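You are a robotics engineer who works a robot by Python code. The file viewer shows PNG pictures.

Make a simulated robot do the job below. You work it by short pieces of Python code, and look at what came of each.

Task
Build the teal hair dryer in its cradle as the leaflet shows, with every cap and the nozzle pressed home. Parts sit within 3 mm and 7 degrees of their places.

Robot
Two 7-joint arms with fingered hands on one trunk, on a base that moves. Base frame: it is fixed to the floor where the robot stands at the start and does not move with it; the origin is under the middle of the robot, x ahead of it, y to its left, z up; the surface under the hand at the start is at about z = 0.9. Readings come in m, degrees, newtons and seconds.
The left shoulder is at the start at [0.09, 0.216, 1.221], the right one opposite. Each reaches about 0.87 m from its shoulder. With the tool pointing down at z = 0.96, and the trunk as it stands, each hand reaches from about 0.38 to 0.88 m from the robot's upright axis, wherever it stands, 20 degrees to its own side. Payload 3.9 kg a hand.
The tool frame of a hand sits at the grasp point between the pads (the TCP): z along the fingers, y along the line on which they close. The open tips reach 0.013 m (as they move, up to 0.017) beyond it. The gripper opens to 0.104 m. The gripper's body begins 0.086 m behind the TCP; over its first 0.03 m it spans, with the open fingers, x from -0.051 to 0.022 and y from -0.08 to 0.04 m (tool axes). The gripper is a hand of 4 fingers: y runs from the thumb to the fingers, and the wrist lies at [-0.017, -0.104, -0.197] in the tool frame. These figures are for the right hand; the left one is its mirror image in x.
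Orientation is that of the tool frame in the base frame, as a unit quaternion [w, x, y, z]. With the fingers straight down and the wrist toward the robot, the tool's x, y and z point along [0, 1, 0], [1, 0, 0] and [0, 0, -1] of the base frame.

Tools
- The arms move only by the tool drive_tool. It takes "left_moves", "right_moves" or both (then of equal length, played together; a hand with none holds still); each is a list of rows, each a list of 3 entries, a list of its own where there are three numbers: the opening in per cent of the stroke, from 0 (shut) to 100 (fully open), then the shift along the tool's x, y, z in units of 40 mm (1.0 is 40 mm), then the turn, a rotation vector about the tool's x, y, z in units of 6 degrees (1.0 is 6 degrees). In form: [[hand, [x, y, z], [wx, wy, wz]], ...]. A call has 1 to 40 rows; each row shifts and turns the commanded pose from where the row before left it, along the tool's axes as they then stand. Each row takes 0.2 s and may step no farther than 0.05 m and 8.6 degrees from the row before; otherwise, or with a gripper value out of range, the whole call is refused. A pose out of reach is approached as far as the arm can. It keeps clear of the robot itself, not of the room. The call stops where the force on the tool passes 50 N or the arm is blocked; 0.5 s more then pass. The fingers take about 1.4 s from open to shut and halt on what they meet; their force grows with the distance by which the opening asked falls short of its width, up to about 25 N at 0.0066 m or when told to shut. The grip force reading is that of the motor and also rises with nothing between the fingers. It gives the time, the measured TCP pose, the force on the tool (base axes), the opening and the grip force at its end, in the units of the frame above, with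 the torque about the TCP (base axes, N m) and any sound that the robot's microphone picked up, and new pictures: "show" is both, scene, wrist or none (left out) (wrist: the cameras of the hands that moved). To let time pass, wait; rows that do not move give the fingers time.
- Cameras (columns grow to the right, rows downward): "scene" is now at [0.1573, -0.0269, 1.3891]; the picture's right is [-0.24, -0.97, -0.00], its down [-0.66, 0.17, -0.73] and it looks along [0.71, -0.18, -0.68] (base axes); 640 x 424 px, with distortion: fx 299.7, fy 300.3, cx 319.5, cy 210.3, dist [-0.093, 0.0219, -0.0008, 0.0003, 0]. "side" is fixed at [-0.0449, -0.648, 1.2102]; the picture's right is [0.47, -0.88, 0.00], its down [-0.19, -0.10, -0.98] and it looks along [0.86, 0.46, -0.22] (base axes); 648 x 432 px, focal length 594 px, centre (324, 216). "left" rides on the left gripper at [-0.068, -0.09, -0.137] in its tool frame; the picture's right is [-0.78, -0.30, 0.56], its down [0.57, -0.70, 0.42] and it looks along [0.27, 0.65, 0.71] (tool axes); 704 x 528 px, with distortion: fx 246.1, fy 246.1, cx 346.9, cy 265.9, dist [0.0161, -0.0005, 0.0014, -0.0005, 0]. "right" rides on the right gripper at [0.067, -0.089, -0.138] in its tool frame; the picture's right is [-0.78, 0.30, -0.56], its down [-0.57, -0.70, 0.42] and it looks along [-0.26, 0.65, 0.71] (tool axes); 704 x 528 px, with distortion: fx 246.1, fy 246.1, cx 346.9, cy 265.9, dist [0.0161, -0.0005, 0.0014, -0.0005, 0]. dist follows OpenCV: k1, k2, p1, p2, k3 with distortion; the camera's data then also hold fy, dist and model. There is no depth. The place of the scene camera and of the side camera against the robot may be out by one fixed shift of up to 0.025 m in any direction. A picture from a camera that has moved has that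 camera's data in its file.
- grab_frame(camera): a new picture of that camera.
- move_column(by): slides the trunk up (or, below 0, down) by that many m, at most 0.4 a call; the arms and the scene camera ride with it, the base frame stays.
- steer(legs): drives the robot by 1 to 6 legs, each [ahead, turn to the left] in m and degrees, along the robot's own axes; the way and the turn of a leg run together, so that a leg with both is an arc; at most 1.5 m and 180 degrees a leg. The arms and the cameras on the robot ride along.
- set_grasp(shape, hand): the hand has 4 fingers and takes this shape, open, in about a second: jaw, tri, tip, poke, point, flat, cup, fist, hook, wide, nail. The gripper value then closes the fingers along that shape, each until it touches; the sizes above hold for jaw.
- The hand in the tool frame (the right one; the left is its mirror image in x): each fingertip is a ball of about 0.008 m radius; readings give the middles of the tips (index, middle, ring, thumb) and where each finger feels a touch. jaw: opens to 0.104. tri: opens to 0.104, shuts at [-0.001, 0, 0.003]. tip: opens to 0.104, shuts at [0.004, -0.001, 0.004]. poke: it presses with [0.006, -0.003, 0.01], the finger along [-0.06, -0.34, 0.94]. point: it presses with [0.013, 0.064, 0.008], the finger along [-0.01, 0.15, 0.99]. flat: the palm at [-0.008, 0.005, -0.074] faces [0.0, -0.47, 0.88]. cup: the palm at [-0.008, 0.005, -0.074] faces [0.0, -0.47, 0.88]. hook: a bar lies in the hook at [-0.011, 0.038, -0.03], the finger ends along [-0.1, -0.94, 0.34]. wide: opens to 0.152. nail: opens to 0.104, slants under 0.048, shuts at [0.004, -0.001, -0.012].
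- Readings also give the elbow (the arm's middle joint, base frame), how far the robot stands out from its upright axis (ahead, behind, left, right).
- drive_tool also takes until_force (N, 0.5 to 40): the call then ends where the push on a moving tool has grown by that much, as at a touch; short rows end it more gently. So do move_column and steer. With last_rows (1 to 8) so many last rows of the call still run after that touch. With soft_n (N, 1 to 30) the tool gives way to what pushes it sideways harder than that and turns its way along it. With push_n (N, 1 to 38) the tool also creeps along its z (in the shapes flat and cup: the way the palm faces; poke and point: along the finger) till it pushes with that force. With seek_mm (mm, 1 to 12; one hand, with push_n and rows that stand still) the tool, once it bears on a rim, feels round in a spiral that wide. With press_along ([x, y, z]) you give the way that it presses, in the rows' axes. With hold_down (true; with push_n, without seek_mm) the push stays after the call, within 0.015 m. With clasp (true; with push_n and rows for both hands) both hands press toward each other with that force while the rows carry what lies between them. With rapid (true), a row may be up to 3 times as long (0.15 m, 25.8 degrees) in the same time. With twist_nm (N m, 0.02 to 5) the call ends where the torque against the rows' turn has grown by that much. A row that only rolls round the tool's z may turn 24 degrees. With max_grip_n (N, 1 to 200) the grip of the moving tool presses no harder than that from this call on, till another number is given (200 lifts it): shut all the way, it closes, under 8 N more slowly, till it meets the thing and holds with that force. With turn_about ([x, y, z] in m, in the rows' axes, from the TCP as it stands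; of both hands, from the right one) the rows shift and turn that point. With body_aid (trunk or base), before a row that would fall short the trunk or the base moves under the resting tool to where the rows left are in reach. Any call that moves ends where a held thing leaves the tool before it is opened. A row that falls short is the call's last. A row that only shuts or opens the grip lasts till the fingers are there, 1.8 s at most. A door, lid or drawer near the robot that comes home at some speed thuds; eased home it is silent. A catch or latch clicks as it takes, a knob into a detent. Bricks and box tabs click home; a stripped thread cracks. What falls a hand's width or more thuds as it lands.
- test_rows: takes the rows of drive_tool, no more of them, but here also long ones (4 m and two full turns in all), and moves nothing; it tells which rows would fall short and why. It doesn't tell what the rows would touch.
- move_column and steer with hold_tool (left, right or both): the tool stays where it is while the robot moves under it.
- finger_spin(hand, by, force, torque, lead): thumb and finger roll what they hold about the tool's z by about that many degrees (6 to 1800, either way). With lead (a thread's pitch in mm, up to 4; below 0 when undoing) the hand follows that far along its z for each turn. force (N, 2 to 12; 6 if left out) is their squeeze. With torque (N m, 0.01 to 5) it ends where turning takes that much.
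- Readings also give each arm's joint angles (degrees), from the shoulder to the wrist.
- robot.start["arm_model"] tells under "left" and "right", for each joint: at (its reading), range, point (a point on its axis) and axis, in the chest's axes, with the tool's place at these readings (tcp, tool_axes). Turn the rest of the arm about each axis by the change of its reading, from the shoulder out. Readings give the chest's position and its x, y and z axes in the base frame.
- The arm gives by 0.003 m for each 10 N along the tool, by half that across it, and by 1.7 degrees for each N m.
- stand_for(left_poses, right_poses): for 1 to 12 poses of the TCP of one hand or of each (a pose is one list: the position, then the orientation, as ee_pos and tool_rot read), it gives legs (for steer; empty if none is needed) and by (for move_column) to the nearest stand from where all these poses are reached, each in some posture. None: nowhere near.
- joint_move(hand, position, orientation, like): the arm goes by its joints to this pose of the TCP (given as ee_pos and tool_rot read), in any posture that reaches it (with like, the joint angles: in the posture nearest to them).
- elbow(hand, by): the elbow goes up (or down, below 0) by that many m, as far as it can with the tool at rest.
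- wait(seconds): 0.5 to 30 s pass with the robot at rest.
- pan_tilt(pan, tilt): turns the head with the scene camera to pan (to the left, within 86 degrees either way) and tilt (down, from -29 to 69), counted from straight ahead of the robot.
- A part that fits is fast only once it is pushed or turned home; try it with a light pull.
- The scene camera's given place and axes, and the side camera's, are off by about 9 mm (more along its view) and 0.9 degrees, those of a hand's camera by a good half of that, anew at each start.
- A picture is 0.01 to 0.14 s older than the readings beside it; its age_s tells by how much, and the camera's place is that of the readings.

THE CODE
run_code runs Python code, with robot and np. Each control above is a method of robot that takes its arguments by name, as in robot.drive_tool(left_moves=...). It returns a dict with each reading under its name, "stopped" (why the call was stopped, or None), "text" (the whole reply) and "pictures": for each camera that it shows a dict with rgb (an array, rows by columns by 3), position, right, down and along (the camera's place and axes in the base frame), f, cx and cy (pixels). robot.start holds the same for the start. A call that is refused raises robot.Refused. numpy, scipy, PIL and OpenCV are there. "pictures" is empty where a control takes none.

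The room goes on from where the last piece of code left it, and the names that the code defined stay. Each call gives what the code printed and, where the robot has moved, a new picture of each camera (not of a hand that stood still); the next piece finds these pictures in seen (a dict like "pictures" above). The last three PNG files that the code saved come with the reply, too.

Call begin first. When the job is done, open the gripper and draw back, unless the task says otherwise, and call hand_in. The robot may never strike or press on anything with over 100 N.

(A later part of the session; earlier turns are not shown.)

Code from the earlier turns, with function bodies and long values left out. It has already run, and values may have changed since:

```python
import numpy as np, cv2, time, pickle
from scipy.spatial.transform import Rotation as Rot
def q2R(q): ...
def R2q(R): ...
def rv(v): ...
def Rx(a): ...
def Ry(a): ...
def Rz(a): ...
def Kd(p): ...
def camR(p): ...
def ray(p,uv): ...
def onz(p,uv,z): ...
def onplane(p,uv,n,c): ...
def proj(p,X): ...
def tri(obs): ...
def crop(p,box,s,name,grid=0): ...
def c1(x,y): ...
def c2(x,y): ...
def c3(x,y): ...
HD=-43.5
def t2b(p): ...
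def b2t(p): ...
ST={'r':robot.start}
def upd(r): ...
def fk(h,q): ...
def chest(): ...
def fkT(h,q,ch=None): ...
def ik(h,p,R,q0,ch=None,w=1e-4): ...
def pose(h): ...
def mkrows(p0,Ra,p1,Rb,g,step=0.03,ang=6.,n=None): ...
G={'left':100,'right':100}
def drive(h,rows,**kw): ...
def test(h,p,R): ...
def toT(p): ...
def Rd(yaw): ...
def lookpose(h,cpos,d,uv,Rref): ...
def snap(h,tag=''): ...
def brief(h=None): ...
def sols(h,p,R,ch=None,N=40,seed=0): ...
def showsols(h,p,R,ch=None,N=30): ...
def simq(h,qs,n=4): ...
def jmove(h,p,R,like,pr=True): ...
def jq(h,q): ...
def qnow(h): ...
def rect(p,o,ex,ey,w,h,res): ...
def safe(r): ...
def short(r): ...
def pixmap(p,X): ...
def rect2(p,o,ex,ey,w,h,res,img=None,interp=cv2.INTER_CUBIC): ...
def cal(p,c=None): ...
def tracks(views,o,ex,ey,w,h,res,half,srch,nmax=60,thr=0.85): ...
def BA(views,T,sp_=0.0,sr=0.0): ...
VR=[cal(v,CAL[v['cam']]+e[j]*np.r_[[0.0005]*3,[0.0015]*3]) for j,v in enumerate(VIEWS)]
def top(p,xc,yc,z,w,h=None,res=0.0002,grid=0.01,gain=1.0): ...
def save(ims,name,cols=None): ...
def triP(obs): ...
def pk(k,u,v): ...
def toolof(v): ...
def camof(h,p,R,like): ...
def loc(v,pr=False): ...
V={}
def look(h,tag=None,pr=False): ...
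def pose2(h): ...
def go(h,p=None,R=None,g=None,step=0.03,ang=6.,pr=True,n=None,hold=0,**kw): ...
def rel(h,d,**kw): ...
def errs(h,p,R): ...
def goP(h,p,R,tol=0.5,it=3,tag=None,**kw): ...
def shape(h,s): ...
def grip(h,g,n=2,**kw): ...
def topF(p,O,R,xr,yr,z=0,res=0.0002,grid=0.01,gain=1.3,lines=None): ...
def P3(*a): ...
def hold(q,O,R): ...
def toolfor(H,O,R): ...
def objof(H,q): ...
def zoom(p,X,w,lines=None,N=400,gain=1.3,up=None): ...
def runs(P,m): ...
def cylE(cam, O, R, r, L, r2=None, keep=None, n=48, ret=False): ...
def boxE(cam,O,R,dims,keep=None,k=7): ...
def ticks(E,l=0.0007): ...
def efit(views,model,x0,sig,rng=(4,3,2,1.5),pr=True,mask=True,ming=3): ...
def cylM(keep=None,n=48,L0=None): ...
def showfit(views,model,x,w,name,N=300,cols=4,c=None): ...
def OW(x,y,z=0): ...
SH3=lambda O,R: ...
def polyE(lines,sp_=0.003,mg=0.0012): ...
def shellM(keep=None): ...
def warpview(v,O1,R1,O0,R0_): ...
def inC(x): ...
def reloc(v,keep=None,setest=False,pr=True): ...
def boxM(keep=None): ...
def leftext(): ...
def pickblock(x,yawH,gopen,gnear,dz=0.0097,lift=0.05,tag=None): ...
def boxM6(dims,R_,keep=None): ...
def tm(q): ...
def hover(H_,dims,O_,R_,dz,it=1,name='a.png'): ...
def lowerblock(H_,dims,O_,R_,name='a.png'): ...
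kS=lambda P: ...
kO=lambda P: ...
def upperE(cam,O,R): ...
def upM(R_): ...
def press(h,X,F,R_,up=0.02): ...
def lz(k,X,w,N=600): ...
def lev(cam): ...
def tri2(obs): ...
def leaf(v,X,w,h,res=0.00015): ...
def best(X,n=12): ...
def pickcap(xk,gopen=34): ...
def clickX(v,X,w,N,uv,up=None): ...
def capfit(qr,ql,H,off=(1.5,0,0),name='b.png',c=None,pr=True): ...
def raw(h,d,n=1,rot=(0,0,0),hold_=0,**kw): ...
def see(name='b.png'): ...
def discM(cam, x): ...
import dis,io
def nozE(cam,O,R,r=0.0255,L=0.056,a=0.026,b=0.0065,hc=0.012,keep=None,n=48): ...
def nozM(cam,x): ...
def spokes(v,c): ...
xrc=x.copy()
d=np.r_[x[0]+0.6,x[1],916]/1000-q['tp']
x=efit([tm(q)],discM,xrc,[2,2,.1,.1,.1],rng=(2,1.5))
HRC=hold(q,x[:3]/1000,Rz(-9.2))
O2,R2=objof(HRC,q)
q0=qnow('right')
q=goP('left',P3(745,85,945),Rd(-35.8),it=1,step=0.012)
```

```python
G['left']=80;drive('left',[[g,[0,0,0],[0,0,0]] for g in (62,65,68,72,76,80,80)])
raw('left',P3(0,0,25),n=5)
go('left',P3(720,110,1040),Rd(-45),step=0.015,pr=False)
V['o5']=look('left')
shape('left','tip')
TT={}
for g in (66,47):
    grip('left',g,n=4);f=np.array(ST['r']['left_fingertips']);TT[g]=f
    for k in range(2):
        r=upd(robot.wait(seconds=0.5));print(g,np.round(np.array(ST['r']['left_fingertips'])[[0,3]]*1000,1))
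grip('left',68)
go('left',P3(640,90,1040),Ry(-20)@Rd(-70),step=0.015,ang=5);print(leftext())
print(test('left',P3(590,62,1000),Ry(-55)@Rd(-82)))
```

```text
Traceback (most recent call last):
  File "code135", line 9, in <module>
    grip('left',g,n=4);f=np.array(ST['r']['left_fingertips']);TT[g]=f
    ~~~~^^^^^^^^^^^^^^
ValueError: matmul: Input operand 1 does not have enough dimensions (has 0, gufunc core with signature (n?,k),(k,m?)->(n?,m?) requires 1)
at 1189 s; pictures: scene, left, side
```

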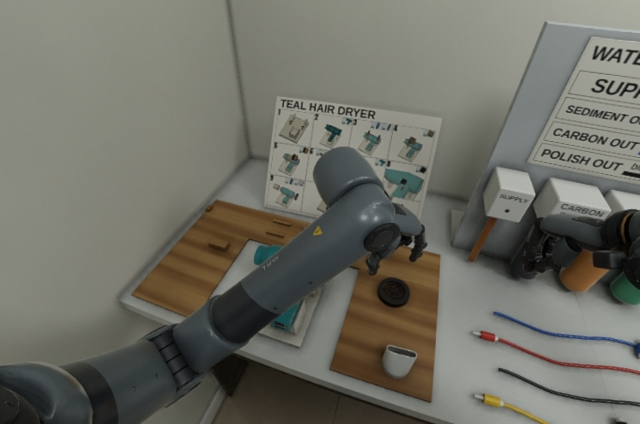

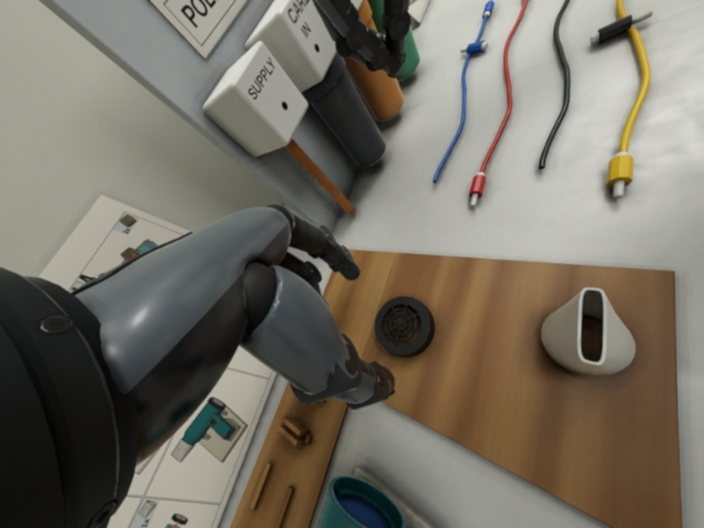

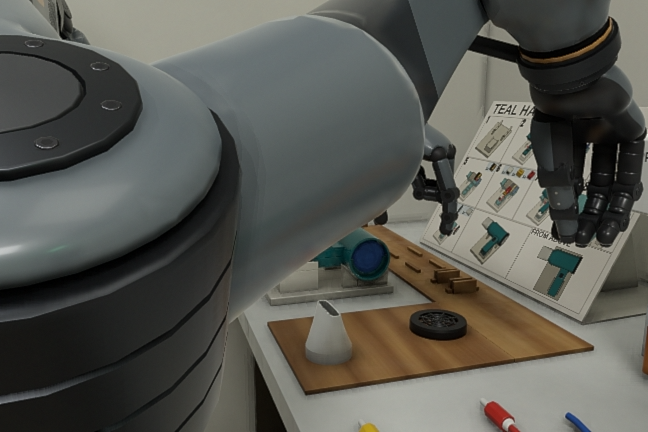

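```python
import types
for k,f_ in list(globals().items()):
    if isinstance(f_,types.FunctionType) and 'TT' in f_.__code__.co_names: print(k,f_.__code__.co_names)
dis.dis(t2b);dis.dis(b2t);print(HD)
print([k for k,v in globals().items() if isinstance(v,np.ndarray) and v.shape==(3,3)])
```

```text
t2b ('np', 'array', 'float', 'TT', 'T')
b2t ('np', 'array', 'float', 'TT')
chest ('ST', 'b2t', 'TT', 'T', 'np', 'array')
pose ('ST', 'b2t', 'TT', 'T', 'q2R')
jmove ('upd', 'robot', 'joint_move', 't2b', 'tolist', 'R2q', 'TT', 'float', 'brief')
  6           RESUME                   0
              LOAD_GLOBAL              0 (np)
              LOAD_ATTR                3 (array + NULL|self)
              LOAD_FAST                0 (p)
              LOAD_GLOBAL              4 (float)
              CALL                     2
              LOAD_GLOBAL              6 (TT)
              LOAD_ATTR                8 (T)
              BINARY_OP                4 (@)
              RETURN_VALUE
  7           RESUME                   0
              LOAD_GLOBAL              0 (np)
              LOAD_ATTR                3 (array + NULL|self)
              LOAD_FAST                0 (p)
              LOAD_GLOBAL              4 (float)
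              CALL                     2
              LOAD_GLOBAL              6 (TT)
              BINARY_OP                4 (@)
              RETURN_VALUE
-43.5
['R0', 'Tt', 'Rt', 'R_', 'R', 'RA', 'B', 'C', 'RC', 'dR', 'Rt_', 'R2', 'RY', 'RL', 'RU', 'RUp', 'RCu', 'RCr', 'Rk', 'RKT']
at 1189 s; pictures: none, as the robot has not moved
```

```python
TT=Rz(HD);print(pose('left')[0],V['o5']['tp']);assert np.linalg.norm(pose('left')[0]-V['o5']['tp'])<0.006
FT={}
for g_ in (66,47):
    grip('left',g_,n=4);FT[g_]=np.array(ST['r']['left_fingertips'])
grip('left',68)
go('left',P3(640,90,1040),Ry(-20)@Rd(-70),step=0.015,ang=5);print(leftext())
print(test('left',P3(590,62,1000),Ry(-55)@Rd(-82)));print(FT)
```

```text
[0.7196 0.1099 1.0379] [0.7192 0.1111 1.0386]
left p [0.7196 0.1099 1.0379] y [ 0.704 -0.71  -0.002] z [-0.003  0.    -1.   ] F [-0.4  0.2  0.3] M [-0.01 -0.03  0.04] w 0.0708 g 0.0 elb [0.44 0.38 1.04] q [ 26  16 -31 120  30 -92   8]
  tips [[-10, 41, 4], [11, -3, -46], [30, -7, -54], [0, -42, 3]]
left p [0.7196 0.1099 1.0379] y [ 0.704 -0.71  -0.002] z [-0.003  0.    -1.   ] F [0.1 0.3 0.1] M [-0.01  0.03  0.02] w 0.0485 g 0.0 elb [0.44 0.38 1.04] q [ 26  16 -31 120  30 -92   8]
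  tips [[-10, 30, 3], [11, -3, -46], [30, -7, -54], [0, -33, 3]]
left p [0.7196 0.1099 1.0379] y [ 0.704 -0.71  -0.002] z [-0.003  0.    -1.   ] F [ 0.  -0.9  0.3] M [-0.06 -0.02  0.  ] w 0.07 g 0.1 elb [0.44 0.38 1.04] q [ 26  16 -31 120  30 -92   8]
  tips [[-12, 42, 4], [11, -3, -46], [30, -7, -54], [0, -43, 2]]
left p [0.6396 0.0896 1.0417] y [ 0.315 -0.941  0.121] z [ 0.345 -0.005 -0.938] F [-0.4 -0.5  0.2] M [ 0.01 -0.   -0.06] w 0.07 g 0.0 elb [0.38 0.43 1.03] q [ 16  26 -43 139  24 -80 -10]
0.51
every row is in reach
left fingertips at the last pose, as now bent (base frame): [[0.441, -0.394, 0.993], [0.45, -0.337, 1.035], [0.458, -0.335, 1.054], [0.499, -0.33, 0.993]]
{66: array([[-0.0104,  0.041 ,  0.0044],
       [ 0.0112, -0.003 , -0.0463],
       [ 0.0302, -0.0068, -0.0538],
       [ 0.0001, -0.0424,  0.0026]]), 47: array([[-0.0102,  0.0303,  0.0033],
       [ 0.0112, -0.003 , -0.0463],
       [ 0.0302, -0.0068, -0.0538],
       [ 0.0005, -0.0328,  0.0028]])}
at 1194 s; pictures: scene, left, side
```

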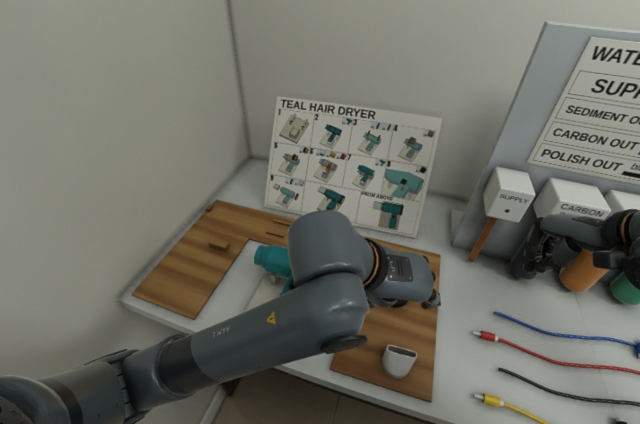

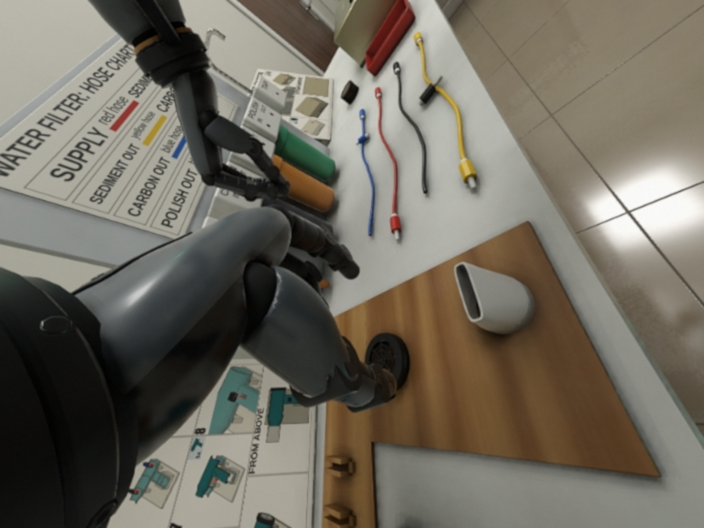

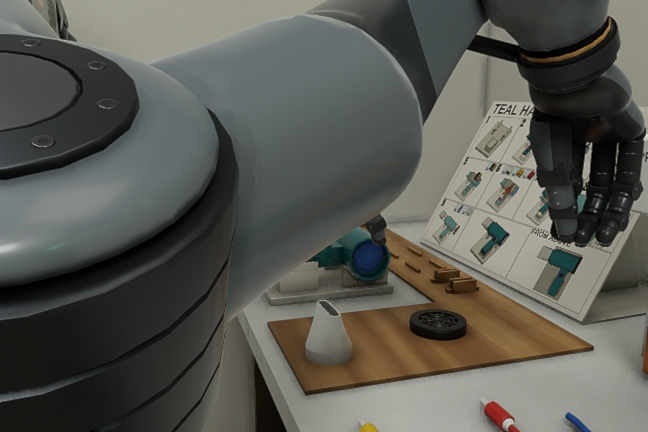

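```python
def PF(ix,th):
    ix=np.array(ix)/1000;th=np.array(th)/1000;y=(ix-th)/np.linalg.norm(ix-th);z=np.array([0,0,1.])-y*y[2];z/=np.linalg.norm(z);return (ix+th)/2,np.c_[np.cross(y,z),y,z]
PFN=PF((-9.8,31,3.8),(0.3,-33.5,2.8))
RpN=Rz(0.8)@Ry(-55)@Rd(-90);PN=P3(596.9,61.6,925.5)
ptN,RtN=toolfor(PFN,PN,RpN);print(ptN,np.round(RtN,2))
go('left',ptN+[-0.005,0,0.065],RtN,step=0.012,ang=4);print(leftext())
go('right',(0.71,-0.04,1.05),Rd(60),step=0.02)
ql=look('left','p1',pr=True);qr=look('right','p2',pr=True)
ND=np.array([25.6,55,25.6,6.3,10.5])
def nozS(cam,x): return nozE(cam,x[:3]/1000,Rz(x[3]),*(ND/1000))
x0=np.array([596.9,61.6,905.5,90.8])
xl=efit([tm(ql)],nozS,x0,[2,2,2,1],rng=(3,2,1.5));xr=efit([qr],nozS,x0,[2,2,.3,1],rng=(2,1.5))
save([zoom(v,P3(597,61,945),0.14,ticks(nozS(v['position'],x)),550) for v,x in ((ql,xl),(qr,xr))],'b.png')
```

```text
[0.597  0.0612 0.9314] [[ 0.57  0.09  0.82]
 [ 0.16 -0.99 -0.  ]
 [ 0.81  0.14 -0.57]]
left p [0.5912 0.0602 0.9957] y [ 0.099 -0.986  0.135] z [ 0.815  0.003 -0.579] F [-0.5 -0.5 -0.5] M [-0.01 -0.02  0.01] w 0.07 g 0.0 elb [0.29 0.47 1.02] q [  0  34 -68 135 -31 -48 -14]
0.542
right p [ 0.7092 -0.0385  1.0489] y [0.5   0.866 0.001] z [ 0.004 -0.002 -1.   ] F [ 0.4  0.3 -0.2] M [-0.01  0.02  0.01] w 0.0 g 25.1 elb [ 0.41 -0.35  1.14] q [ 23  58 -21 128  73 -73  -6]
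loc left 69 res 0.05 [-0.  -0.2 -0.4 -0.8 -1.6 -0.4]
loc right 75 res 0.04 [ 0.9  0.6  0.2 -4.4  1.8 -0.1]
fit [598.22  61.39 905.13  91.  ] n [58] res 0.15
fit [596.54  63.41 902.68  89.51] n [66] res 0.2
at 1198 s; pictures: scene, right, left, side, b.png
```

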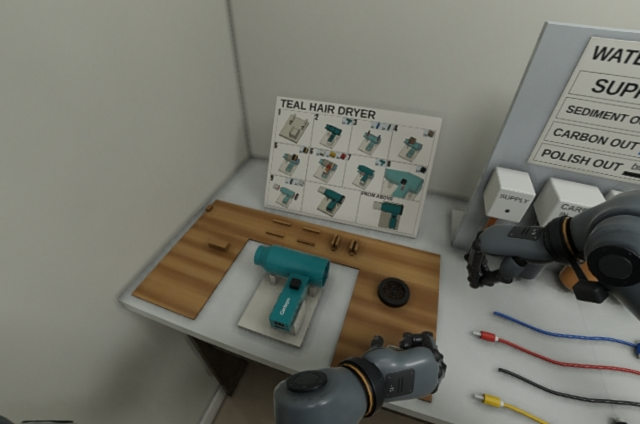

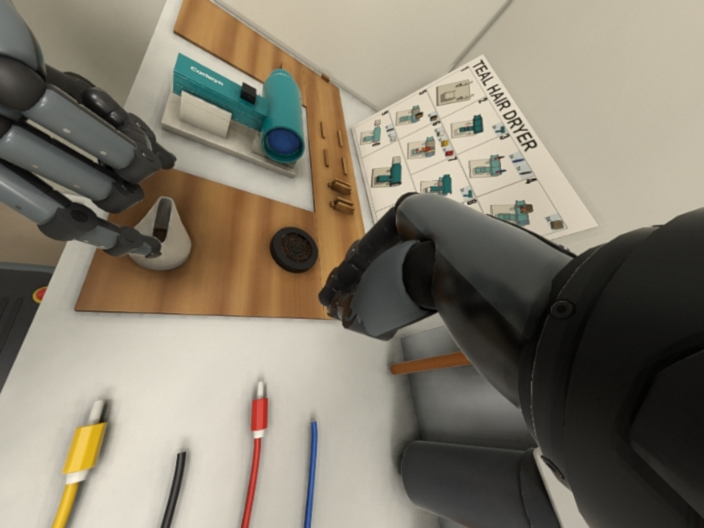

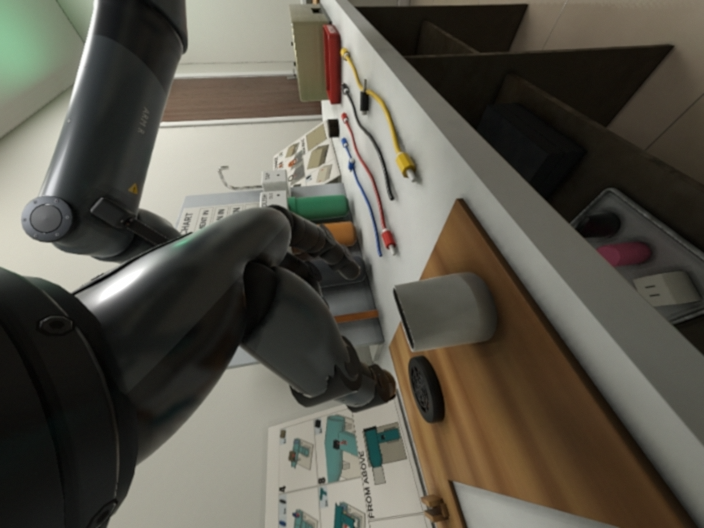

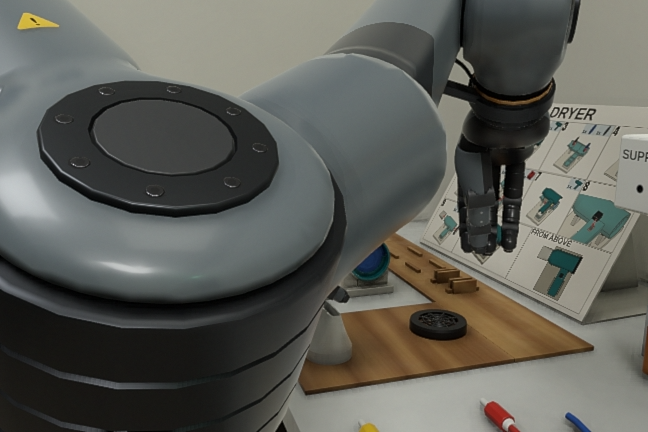

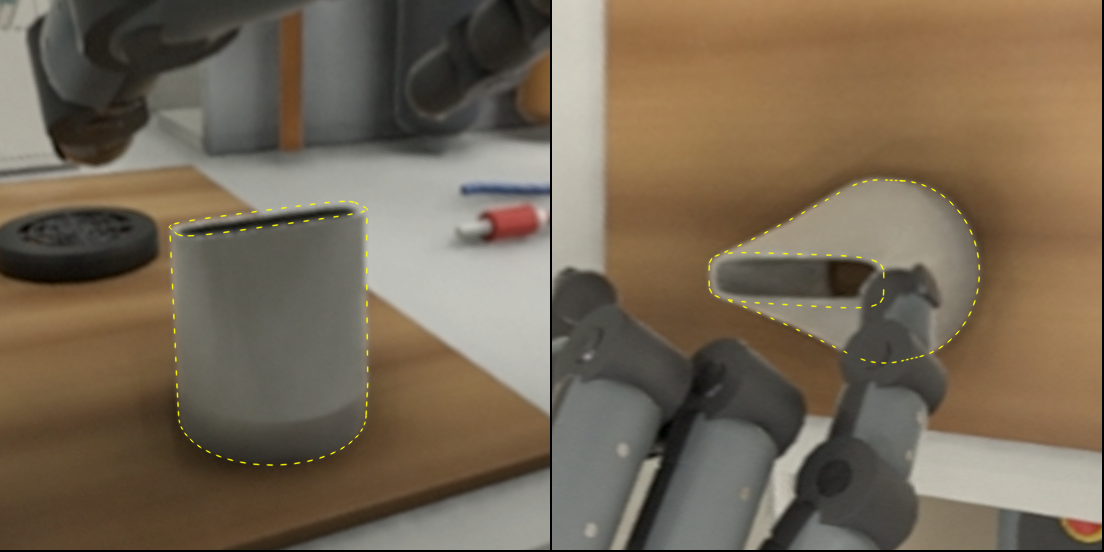

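```python
go('left',ptN+[0,0,0.025],RtN,step=0.008,until_force=3)
xn0=np.array([597.2,61.6,905.5,90.8])
def pinchpos(q,PFx): return (q['tp']+q['tR']@PFx[0])*1000
for k in range(3):
    ql=look('left');xl=efit([tm(ql)],nozS,xn0,[1,1,1,.5],rng=(2,1.5),pr=False)
    d=xl[:3]+[0,0,20]-pinchpos(ql,PFN);er=np.degrees(Rot.from_matrix(RtN@ql['tR'].T).as_rotvec());print(np.round(xl,1),np.round(d,1),np.round(er,1))
    if k and np.abs(d).max()<0.6: break
    r=raw('left',d/1000,n=max(1,int(np.abs(d).max()/4)+1),until_force=3)
    if r['stopped']: brief('left');break
ql=look('left','p3');qr=look('right','p4');brief('left');print(leftext())
save([zoom(v,P3(597,61,935),0.12,ticks(nozS(v['position'],x)),550) for v,x in ((ql,xl),(qr,xr))],'b.png')
```

```text
left p [0.5954 0.0588 0.9558] y [ 0.087 -0.987  0.133] z [ 0.82  -0.005 -0.572] F [-0.5 -1.5 -1. ] M [ 0.03 -0.03 -0.01] w 0.07 g 0.0 elb [0.27 0.47 1.02] q [ -3  34 -66 128 -35 -40 -11]
[599.1  60.5 905.1  91.1] [  3.2   0.1 -25.6] [-0.1  0.2  0. ]
[597.   62.3 905.6  90.8] [-3.4  0.   1. ] [-0.   0.3  0.2]
[597.2  61.8 905.5  90.8] [ 0.1  0.  -0. ] [0.  0.2 0.1]
left p [0.5966 0.0609 0.9309] y [ 0.089 -0.987  0.134] z [ 0.82  -0.004 -0.572] F [-0.6  0.5 -0.1] M [-0.   -0.01 -0.01] w 0.07 g 0.1 elb [0.26 0.46 1.02] q [ -5  33 -65 124 -38 -35  -9]
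0.54
at 1203 s; pictures: scene, left, side, b.png
```

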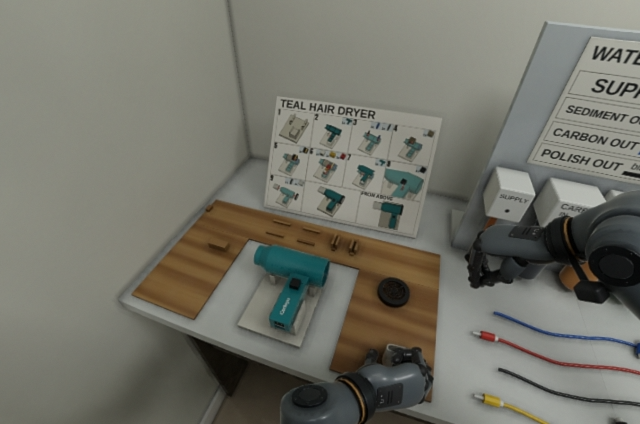

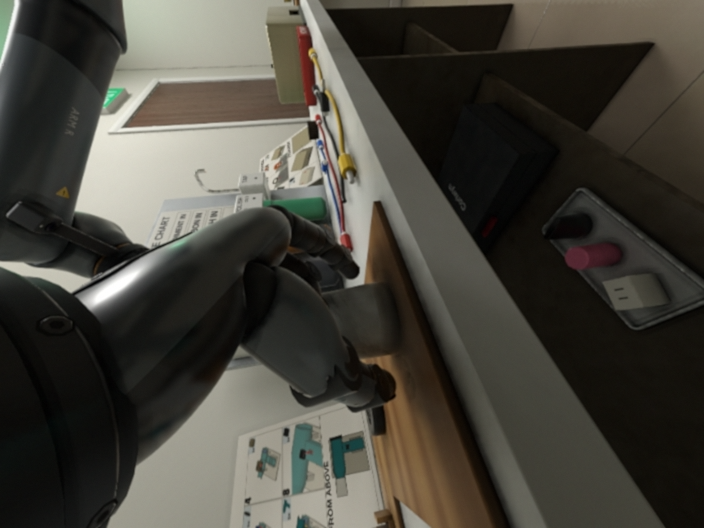

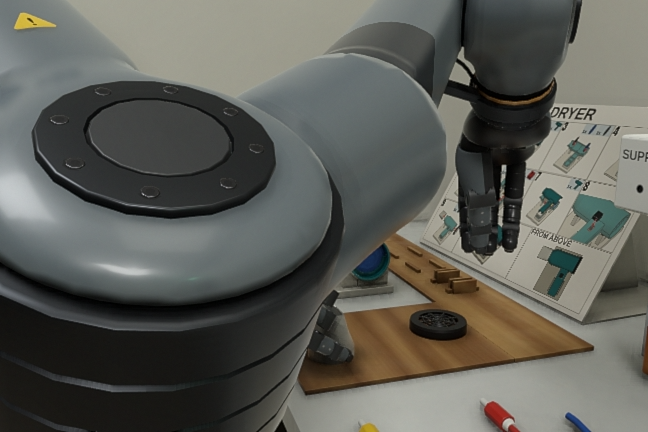

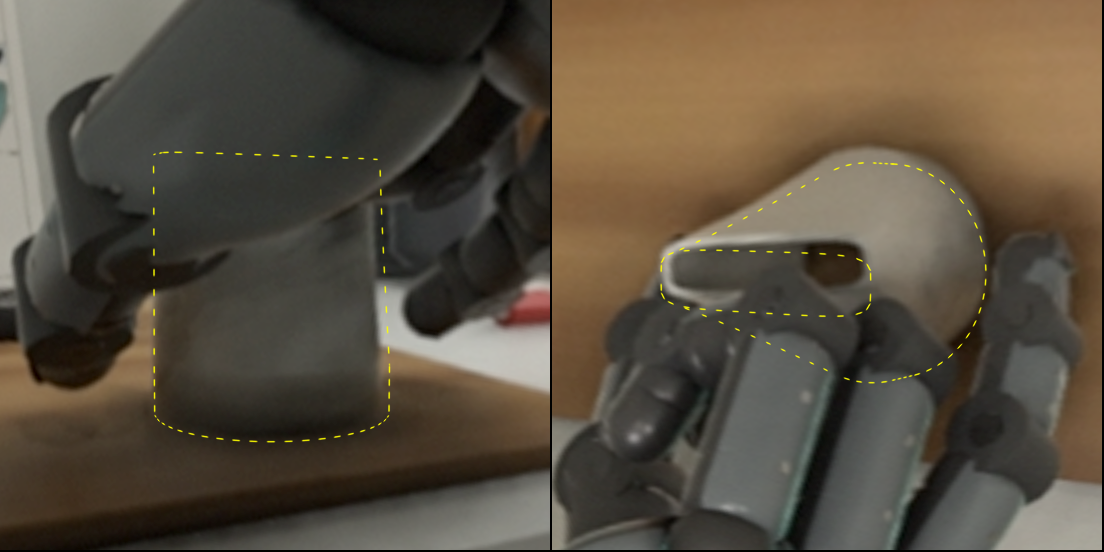

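```python
raw('left',P3(-22,0,14),n=5)
ql=look('left','p5');qr=look('right','p6')
xr=efit([qr],nozS,np.array([599.5,63.4,902.7,94.]),[3,2,.1,3],rng=(4,3,2,1.5));print('shift',np.round(xr-np.array([596.54,63.41,902.68,89.51]),1))
xn1=np.array([596.9,61.6,905.5,90.8])+(xr-np.array([596.54,63.41,902.68,89.51]))
xl=efit([tm(ql)],nozS,xn1,[1,1,1,.5],rng=(2,1.5))
save([zoom(v,P3(597,61,935),0.12,ticks(nozS(v['position'],x)),550) for v,x in ((ql,xl),(qr,xr))],'b.png')
```

```text
fit [599.9   63.39 902.69  92.83] n [71] res 0.19
shift [ 3.4 -0.   0.   3.3]
fit [602.95  60.67 904.48  93.99] n [29] res 0.41
at 1204 s; pictures: scene, left, side, b.png
```

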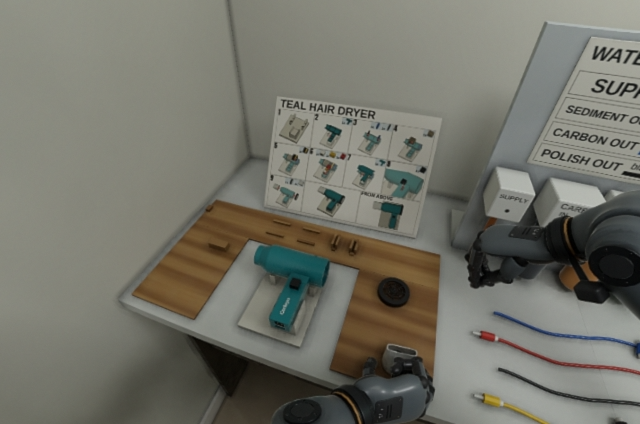

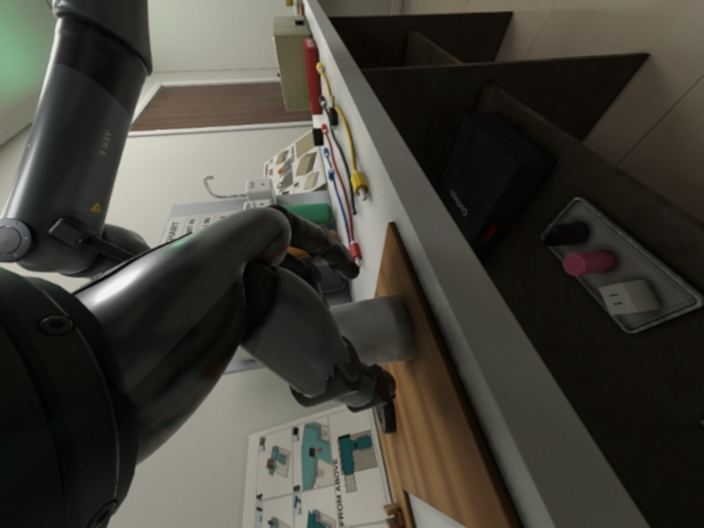

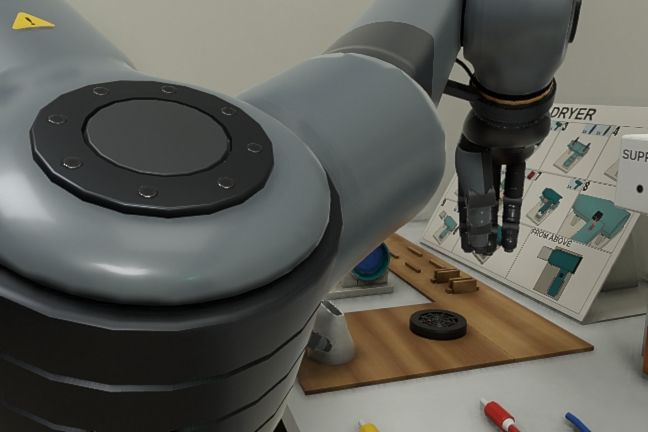

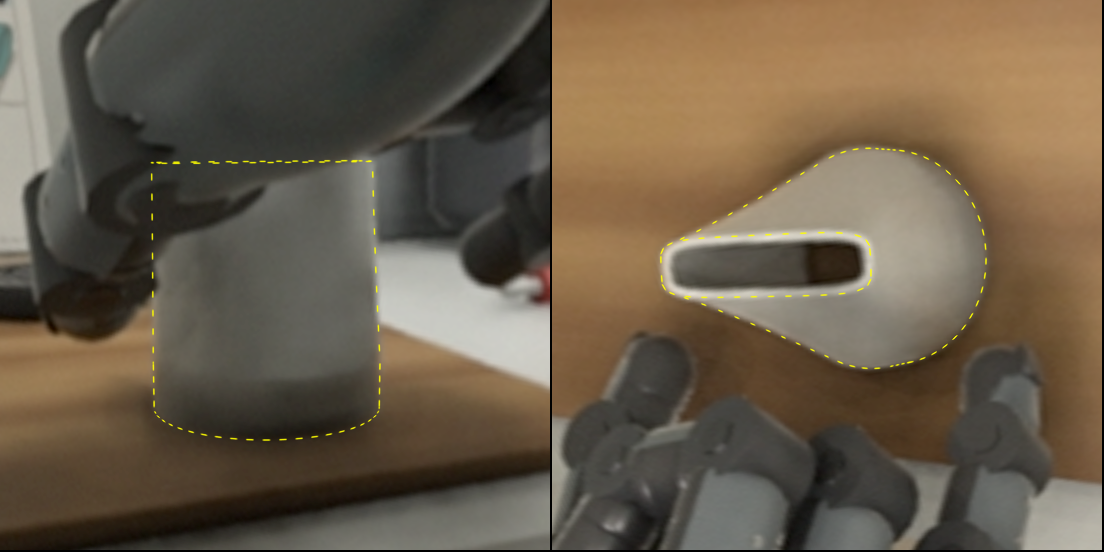

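```python
xn0=np.array([600.3,61.6,905.5,94.1]);RpN=Rz(4.1)@Ry(-66)@Rd(-90);HP=21.0
ptN,RtN=toolfor(PFN,P3(600.3,61.6,905.5+HP),RpN)
q=goP('left',ptN+[-0.022,0,0.004],RtN,it=1,step=0.008,ang=3)
for dxs in (-8,0):
    ql=look('left');d=xn0[:3]+[dxs,0,HP]-pinchpos(ql,PFN);print(np.round(d,1))
    r=raw('left',d/1000,n=max(1,int(np.abs(d).max()/3)+1),until_force=2.5)
    if r['stopped']: brief('left');break
ql=look('left','p7');qr=look('right','p8');brief('left');print(leftext(),np.round(pinchpos(ql,PFN),1))
def ball(cam,c,r=0.0075):
    v=c-cam;v/=np.linalg.norm(v);a=np.cross(v,[0,0,1.]);a/=np.linalg.norm(a);b=np.cross(v,a);t=np.linspace(0,2*np.pi,25)
    return [c+r*(np.outer(np.cos(t),a)+np.outer(np.sin(t),b))]
def tipsL(v,q,h='left',ids=(0,3)): return sum([ball(v['position'],q['tp']+q['tR']@np.array(ST['r'][h+'_fingertips'][i])) for i in ids],[])
xr2=efit([qr],nozS,xr,[1,1,.1,1],rng=(2,1.5))
axis=[np.array([xr2[:3]+[0,0,HP]+Rz(xr2[3])@[s,0,0] for s in (-45,45)])/1000]
save([zoom(ql,P3(600,61,930),0.12,ticks(nozS(ql['position'],xn0))+tipsL(ql,ql),550),zoom(qr,P3(600,61,930),0.12,ticks(nozS(qr['position'],xr2))+tipsL(qr,ql)+axis,550)],'b.png')
```

```text
left at [577.4  60.3 936. ] err [-0.1  0.7  0.3] [-0.12 -0.26  0.2 ] it 0 n 84 F [-0.5  0.5 -0.5] w 0.07 elb [0.19 0.43 1.02]
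[13.9  0.7 -3.7]
[ 8.   0.3 -0.9]
left p [0.5994 0.0603 0.9319] y [ 0.115 -0.983  0.144] z [ 0.91   0.046 -0.412] F [ 0.4  0.6 -0.2] M [ 0.03 -0.03  0.01] w 0.07 g 0.2 elb [0.21 0.43 1.01] q [-16  26 -59 116 -65 -24   1]
0.508 [600.4  61.2 926.1]
fit [599.86  63.29 902.68  92.96] n [56] res 0.13
at 1208 s; pictures: scene, left, side, b.png
```

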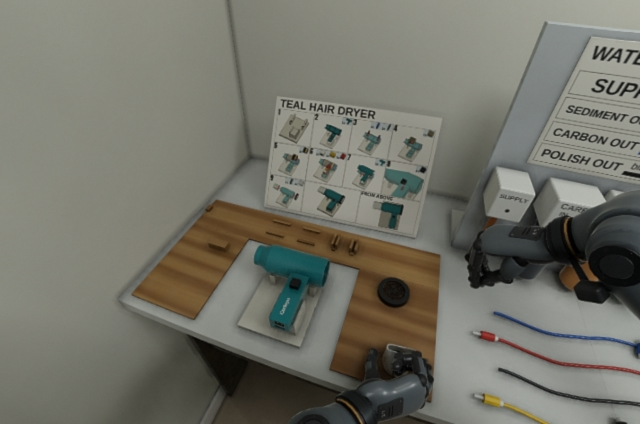

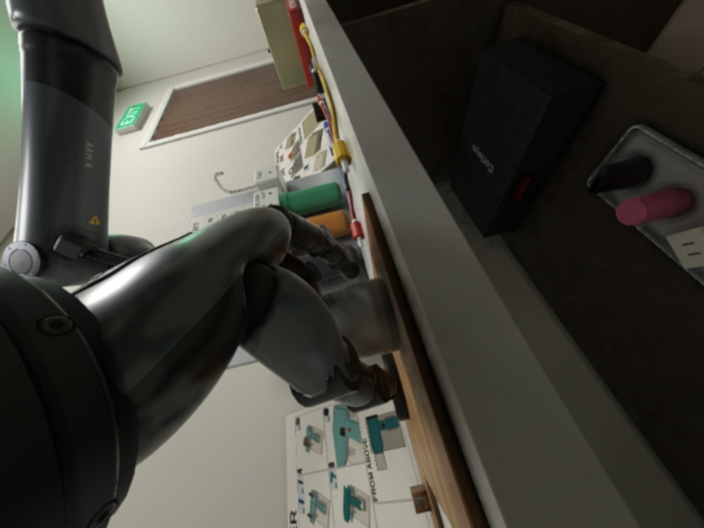

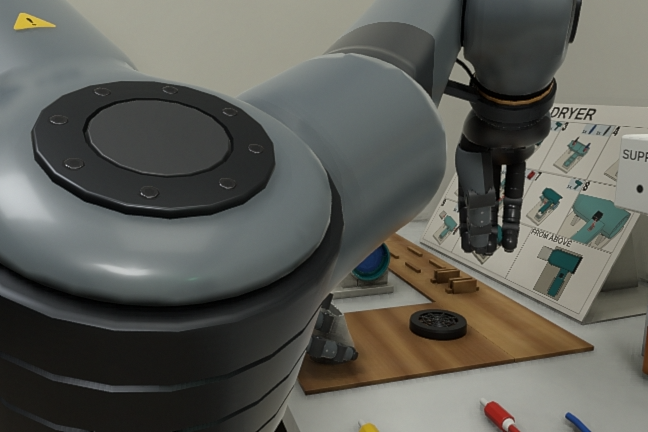

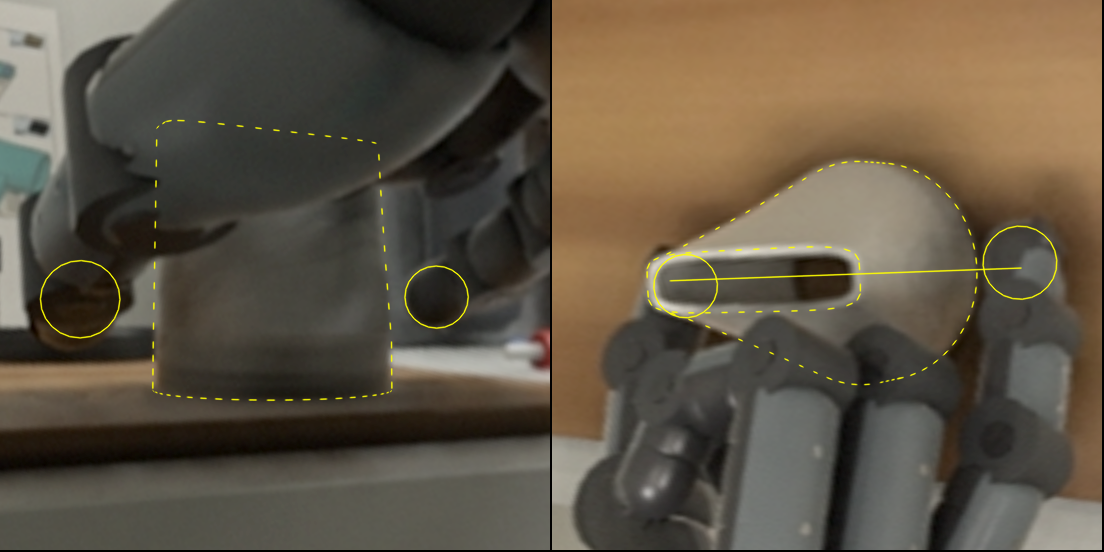

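```python
G['left']=54;drive('left',[[g_,[0,0,0],[0,0,0]] for g_ in (63,58,54,54)])
grip('left',0,max_grip_n=6)
grip('left',0,max_grip_n=11)
ql=look('left','p9');qr=look('right','p10')
xr3=efit([qr],nozS,xr2,[1.5,1.5,.1,2],rng=(2,1.5));xn2=xn0+(xr3-xr2);print(np.round(xn2,1))
HN=hold(ql,xn2[:3]/1000,Rz(xn2[3]));print(np.round(HN[0]*1000,1),np.round(HN[1],3))
raw('left',P3(0,0,12),n=4,until_force=4);raw('left',P3(0,0,30),n=4);brief('left')
ql=look('left','p11');qr=look('right','p12')
def nozM6(R_): return lambda cam,x: nozE(cam,x[:3]/1000,rv(x[3:6])@R_,*(ND/1000))
O2,R2=objof(HN,ql);m=nozM6(R2);x0=np.r_[O2*1000,0,0,0]
x=efit([tm(ql),qr],m,x0,[1,1,1,2,2,2],rng=(3,2,1.5));print(np.round(x0,1))
save([zoom(v,O2+[0,0,0.025],0.12,ticks(m(v['position'],x)),550) for v in (ql,qr)],'b.png')
```

```text
left p [0.5992 0.0604 0.9319] y [ 0.116 -0.983  0.143] z [ 0.91   0.048 -0.413] F [ 0.8 -0.   0.7] M [ 0.02 -0.01 -0.01] w 0.0461 g 6.2 elb [0.21 0.43 1.01] q [-16  26 -59 116 -65 -24   1]
  >> None ['left_touch: [[-0.0094, 0.0238, 0.003], -, -, [-0.0021, -0.0257, 0.0016]]']
  tips [[-9, 28, 4], [11, -3, -52], [30, -7, -60], [0, -33, 3]]
left p [0.5992 0.0604 0.9318] y [ 0.116 -0.983  0.143] z [ 0.91   0.048 -0.413] F [-0.2 -1.2  0. ] M [ 0.01 -0.02  0.01] w 0.0447 g 11.5 elb [0.21 0.43 1.01] q [-16  26 -59 116 -65 -24   1]
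  >> None ['left_touch: [[-0.0088, 0.0238, 0.0032], -, -, [-0.0001, -0.026, 0.0014]]']
  tips [[-9, 28, 4], [11, -2, -57], [30, -6, -64], [1, -32, 3]]
fit [599.61  63.53 902.66  93.34] n [63] res 0.31
[600.   61.8 905.5  94.5]
[-23.3  -4.6  11.5] [[ 0.148 -0.41   0.9  ]
 [-0.989 -0.04   0.145]
 [-0.023 -0.911 -0.411]]
left p [0.5995 0.0613 0.9731] y [ 0.116 -0.983  0.143] z [ 0.91   0.048 -0.413] F [ 0.6 -0.2 -0.5] M [-0.03 -0.01 -0.02] w 0.0447 g 11.1 elb [0.22 0.44 1.01] q [-12  29 -63 124 -55 -32  -8]
  >> None ['left_touch: [[-0.0091, 0.0238, 0.0028], -, -, [-0.0014, -0.0266, 0.0023]]']
fit [598.96  61.57 946.38   0.98   1.05  -0.07] n [26, 62] res 0.44
[599.8  62.2 946.    0.    0.    0. ]
at 1213 s; pictures: scene, left, side, b.png
```

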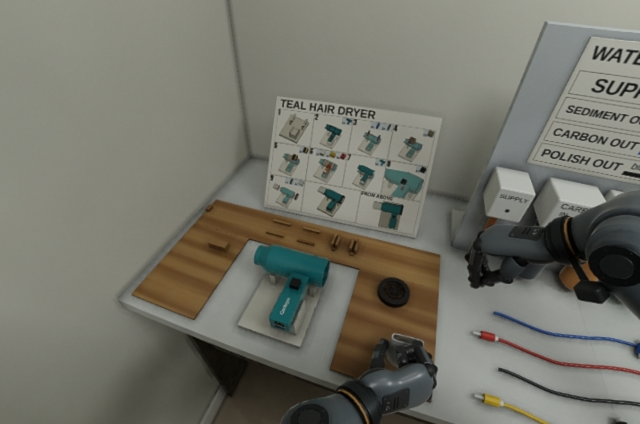

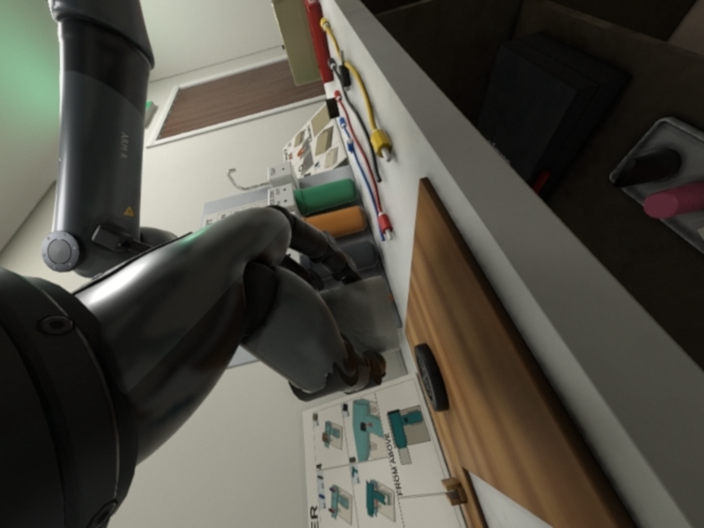

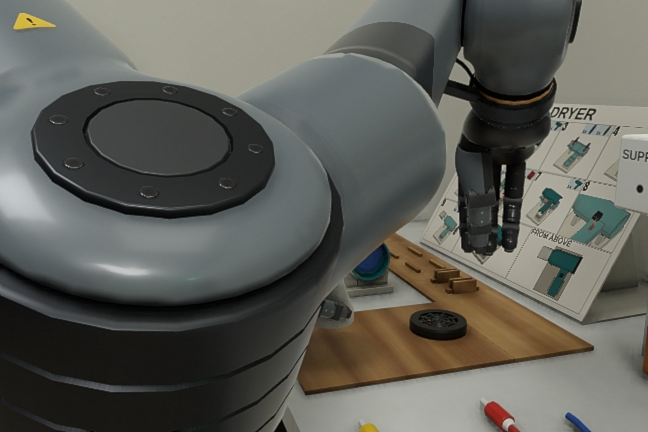

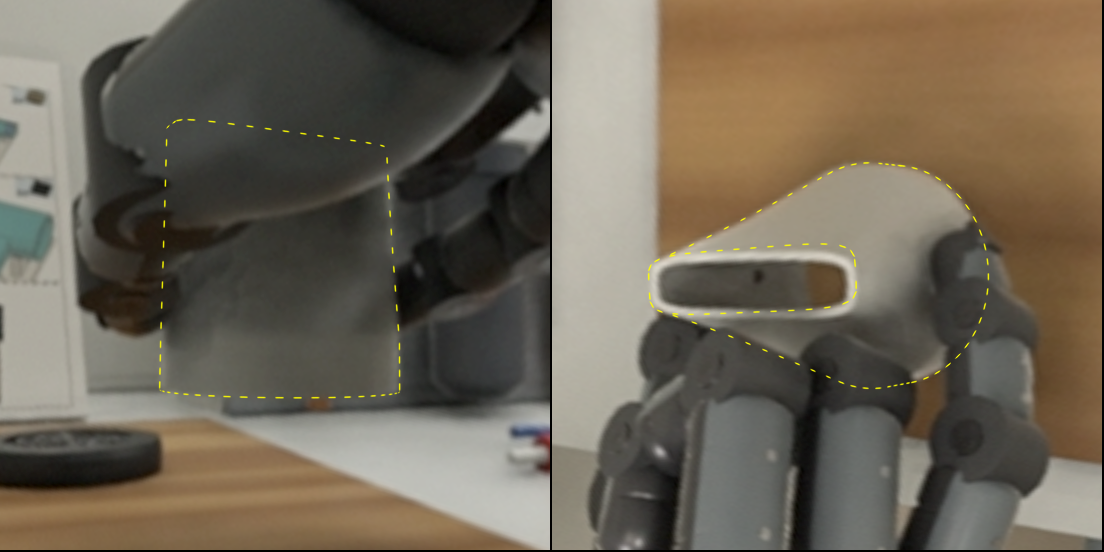

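```python
RN0=np.c_[[-1,0,0],[0,0,1],[0,1,0]].astype(float);RNT=Rz(-1)@RN0
ptH,RtH=toolfor(HN,P3(716,400,954.5),RNT);print(ptH,np.round(RtH,2))
raw('left',P3(10,0,50),n=5)
go('left',P3(650,120,1060),Ry(-30)@Rd(-65),step=0.012,ang=4);print(leftext())
go('left',P3(700,250,1070),Rx(-8)@Rd(-25),step=0.012,ang=4);print(leftext())
go('left',ptH+[0,-0.03,0.11],RtH,step=0.012,ang=4);print(leftext())
print(test('left',ptH,RtH))
```

```text
[0.7173 0.4263 0.9552] [[-0.13  0.99  0.02]
 [ 0.9   0.13 -0.41]
 [-0.41 -0.04 -0.91]]
left p [0.6513 0.122  1.0602] y [ 0.368 -0.904  0.216] z [ 0.507  0.001 -0.862] F [-0.6 -1.  -0.4] M [-0.01 -0.01 -0.05] w 0.0441 g 11.0 elb [0.32 0.41 1.  ] q [  5  20 -40 144  10 -76 -20]
  >> None ['left_touch: [[-0.0089, 0.024, 0.0034], -, -, [-0.0008, -0.0261, 0.0011]]']
0.492
left p [0.6999 0.2498 1.0717] y [ 0.907 -0.417  0.061] z [ 0.002 -0.141 -0.99 ] F [ 0.1 -0.  -1.1] M [0.01 0.01 0.02] w 0.0441 g 10.5 elb [0.37 0.38 1.01] q [  12   12   -9  135   27 -101    8]
  >> None ['left_touch: [[-0.0093, 0.0236, 0.0028], -, -, [-0.0015, -0.026, 0.0013]]']
0.448
left p [0.7169 0.3958 1.0628] y [ 0.992  0.122 -0.04 ] z [ 0.014 -0.411 -0.911] F [ 0.4  1.1 -0.4] M [-0.01  0.    0.04] w 0.0443 g 10.8 elb [0.36 0.4  1.01] q [  10   14   15  128   33 -102   22]
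  >> None ['left_touch: [[-0.0095, 0.0249, 0.0029], -, -, [-0.0007, -0.0253, 0.0023]]']
0.525
every row is in reach
left fingertips at the last pose, as now bent (base frame): [[0.83, -0.208, 0.955], [0.833, -0.157, 1.004], [0.843, -0.139, 1.003], [0.787, -0.165, 0.954]]
at 1223 s; pictures: scene, left, side
```

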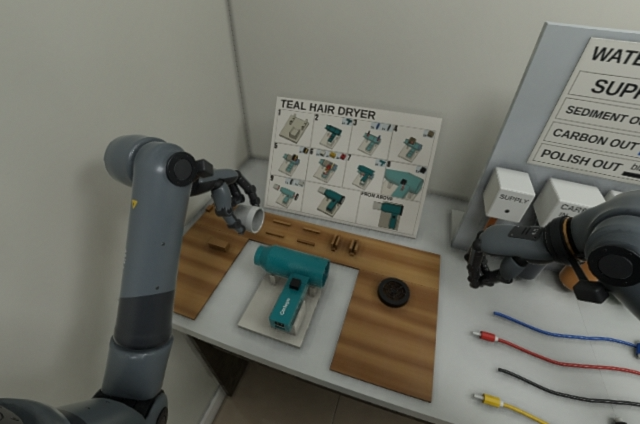

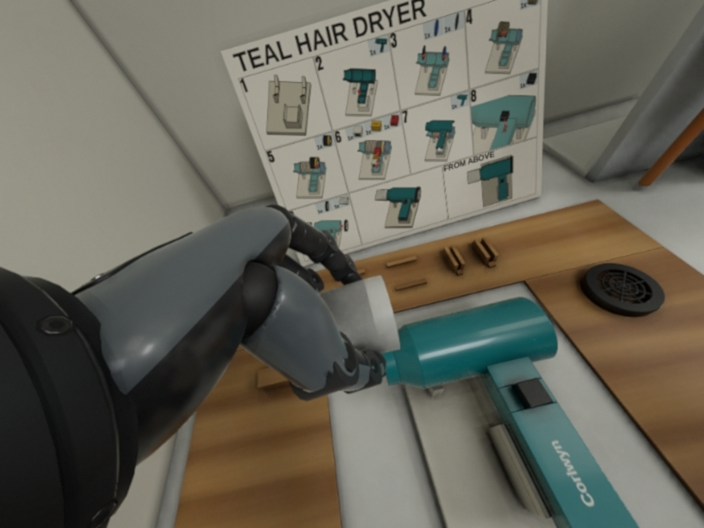

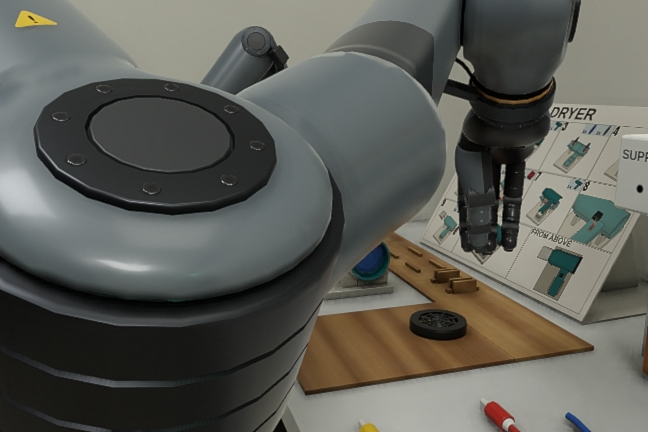

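```python
go('left',ptH+[0,0,0.05],RtH,step=0.012,pr=False)
q=goP('left',ptH,RtH,it=1,step=0.008,until_force=3);print(leftext())
go('right',(0.77,0.12,1.05),Rd(50),step=0.02,pr=False)
go('right',(0.825,0.29,1.02),Rd(50),step=0.015,until_force=5)
go('right',(0.825,0.305,0.985),Rd(50),step=0.01,until_force=5)
ql=look('left','q1',pr=True);qr=look('right','q2',pr=True)
O2,R2=objof(HN,ql);m=nozM6(R2);x0=np.r_[O2*1000,0,0,0]
x=efit([tm(ql),qr],m,x0,[1,1,1,2,2,2],rng=(3,2,1.5));print(np.round(x0,1))
def neckM(cam,x): # end centre xyz, yaw, r, L
    R_=Rz(x[3]);return cylE(cam,x[:3]/1000-R_[:,1]*x[5]/2000,R_,x[4]/1000,x[5]/1000,keep=None)
xe0=np.array([716,384.1,954.5,-1,22.5,12.])
save([zoom(v,P3(716,395,955),0.12,L,550) for v in (ql,qr) for L in (ticks(m(v['position'],x))+ticks(neckM(v['position'],xe0)),None)],'b.png',2)
```

```text
left at [716.2 427.  957.4] err [ 1.1 -0.7 -2.2] [-0.13 -0.15  0.29] it 0 n 115 F [-0.1  0.6 -0.4] w 0.0443 elb [0.3  0.41 1.  ]
0.557
right p [0.8266 0.2901 1.0182] y [0.645 0.764 0.003] z [-0.     0.004 -1.   ] F [-0.1  0.4  0. ] M [-0.01 -0.01  0.  ] w 0.0 g 24.8 elb [ 0.57 -0.08  1.17] q [ 65  10 -56  74  48 -63  20]
  >> None ['left_touch: [[-0.0089, 0.0233, 0.0043], -, -, [-0.0012, -0.025, 0.0029]]']
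right p [0.8248 0.3058 0.9866] y [0.645 0.764 0.003] z [-0.     0.004 -1.   ] F [ 0.1 -0.2  0. ] M [-0.01  0.04  0.01] w 0.0 g 25.2 elb [ 0.56 -0.07  1.16] q [ 64   6 -59  68  46 -59  20]
  >> None ['left_touch: [[-0.0092, 0.0242, 0.0039], -, -, [-0.0015, -0.025, 0.0034]]']
loc left 83 res 0.04 [ 0.9 -1.  -0.2  0.8 -0.9 -0. ]
loc right 62 res 0.05 [ 0.7  1.2 -0.8 -2.7  0.3 -0.2]
fit [715.26 401.88 954.71   0.68  -1.58   0.49] n [13, 42] res 0.26
[714.9 401.2 956.4   0.    0.    0. ]
at 1239 s; pictures: scene, right, left, side, b.png
```

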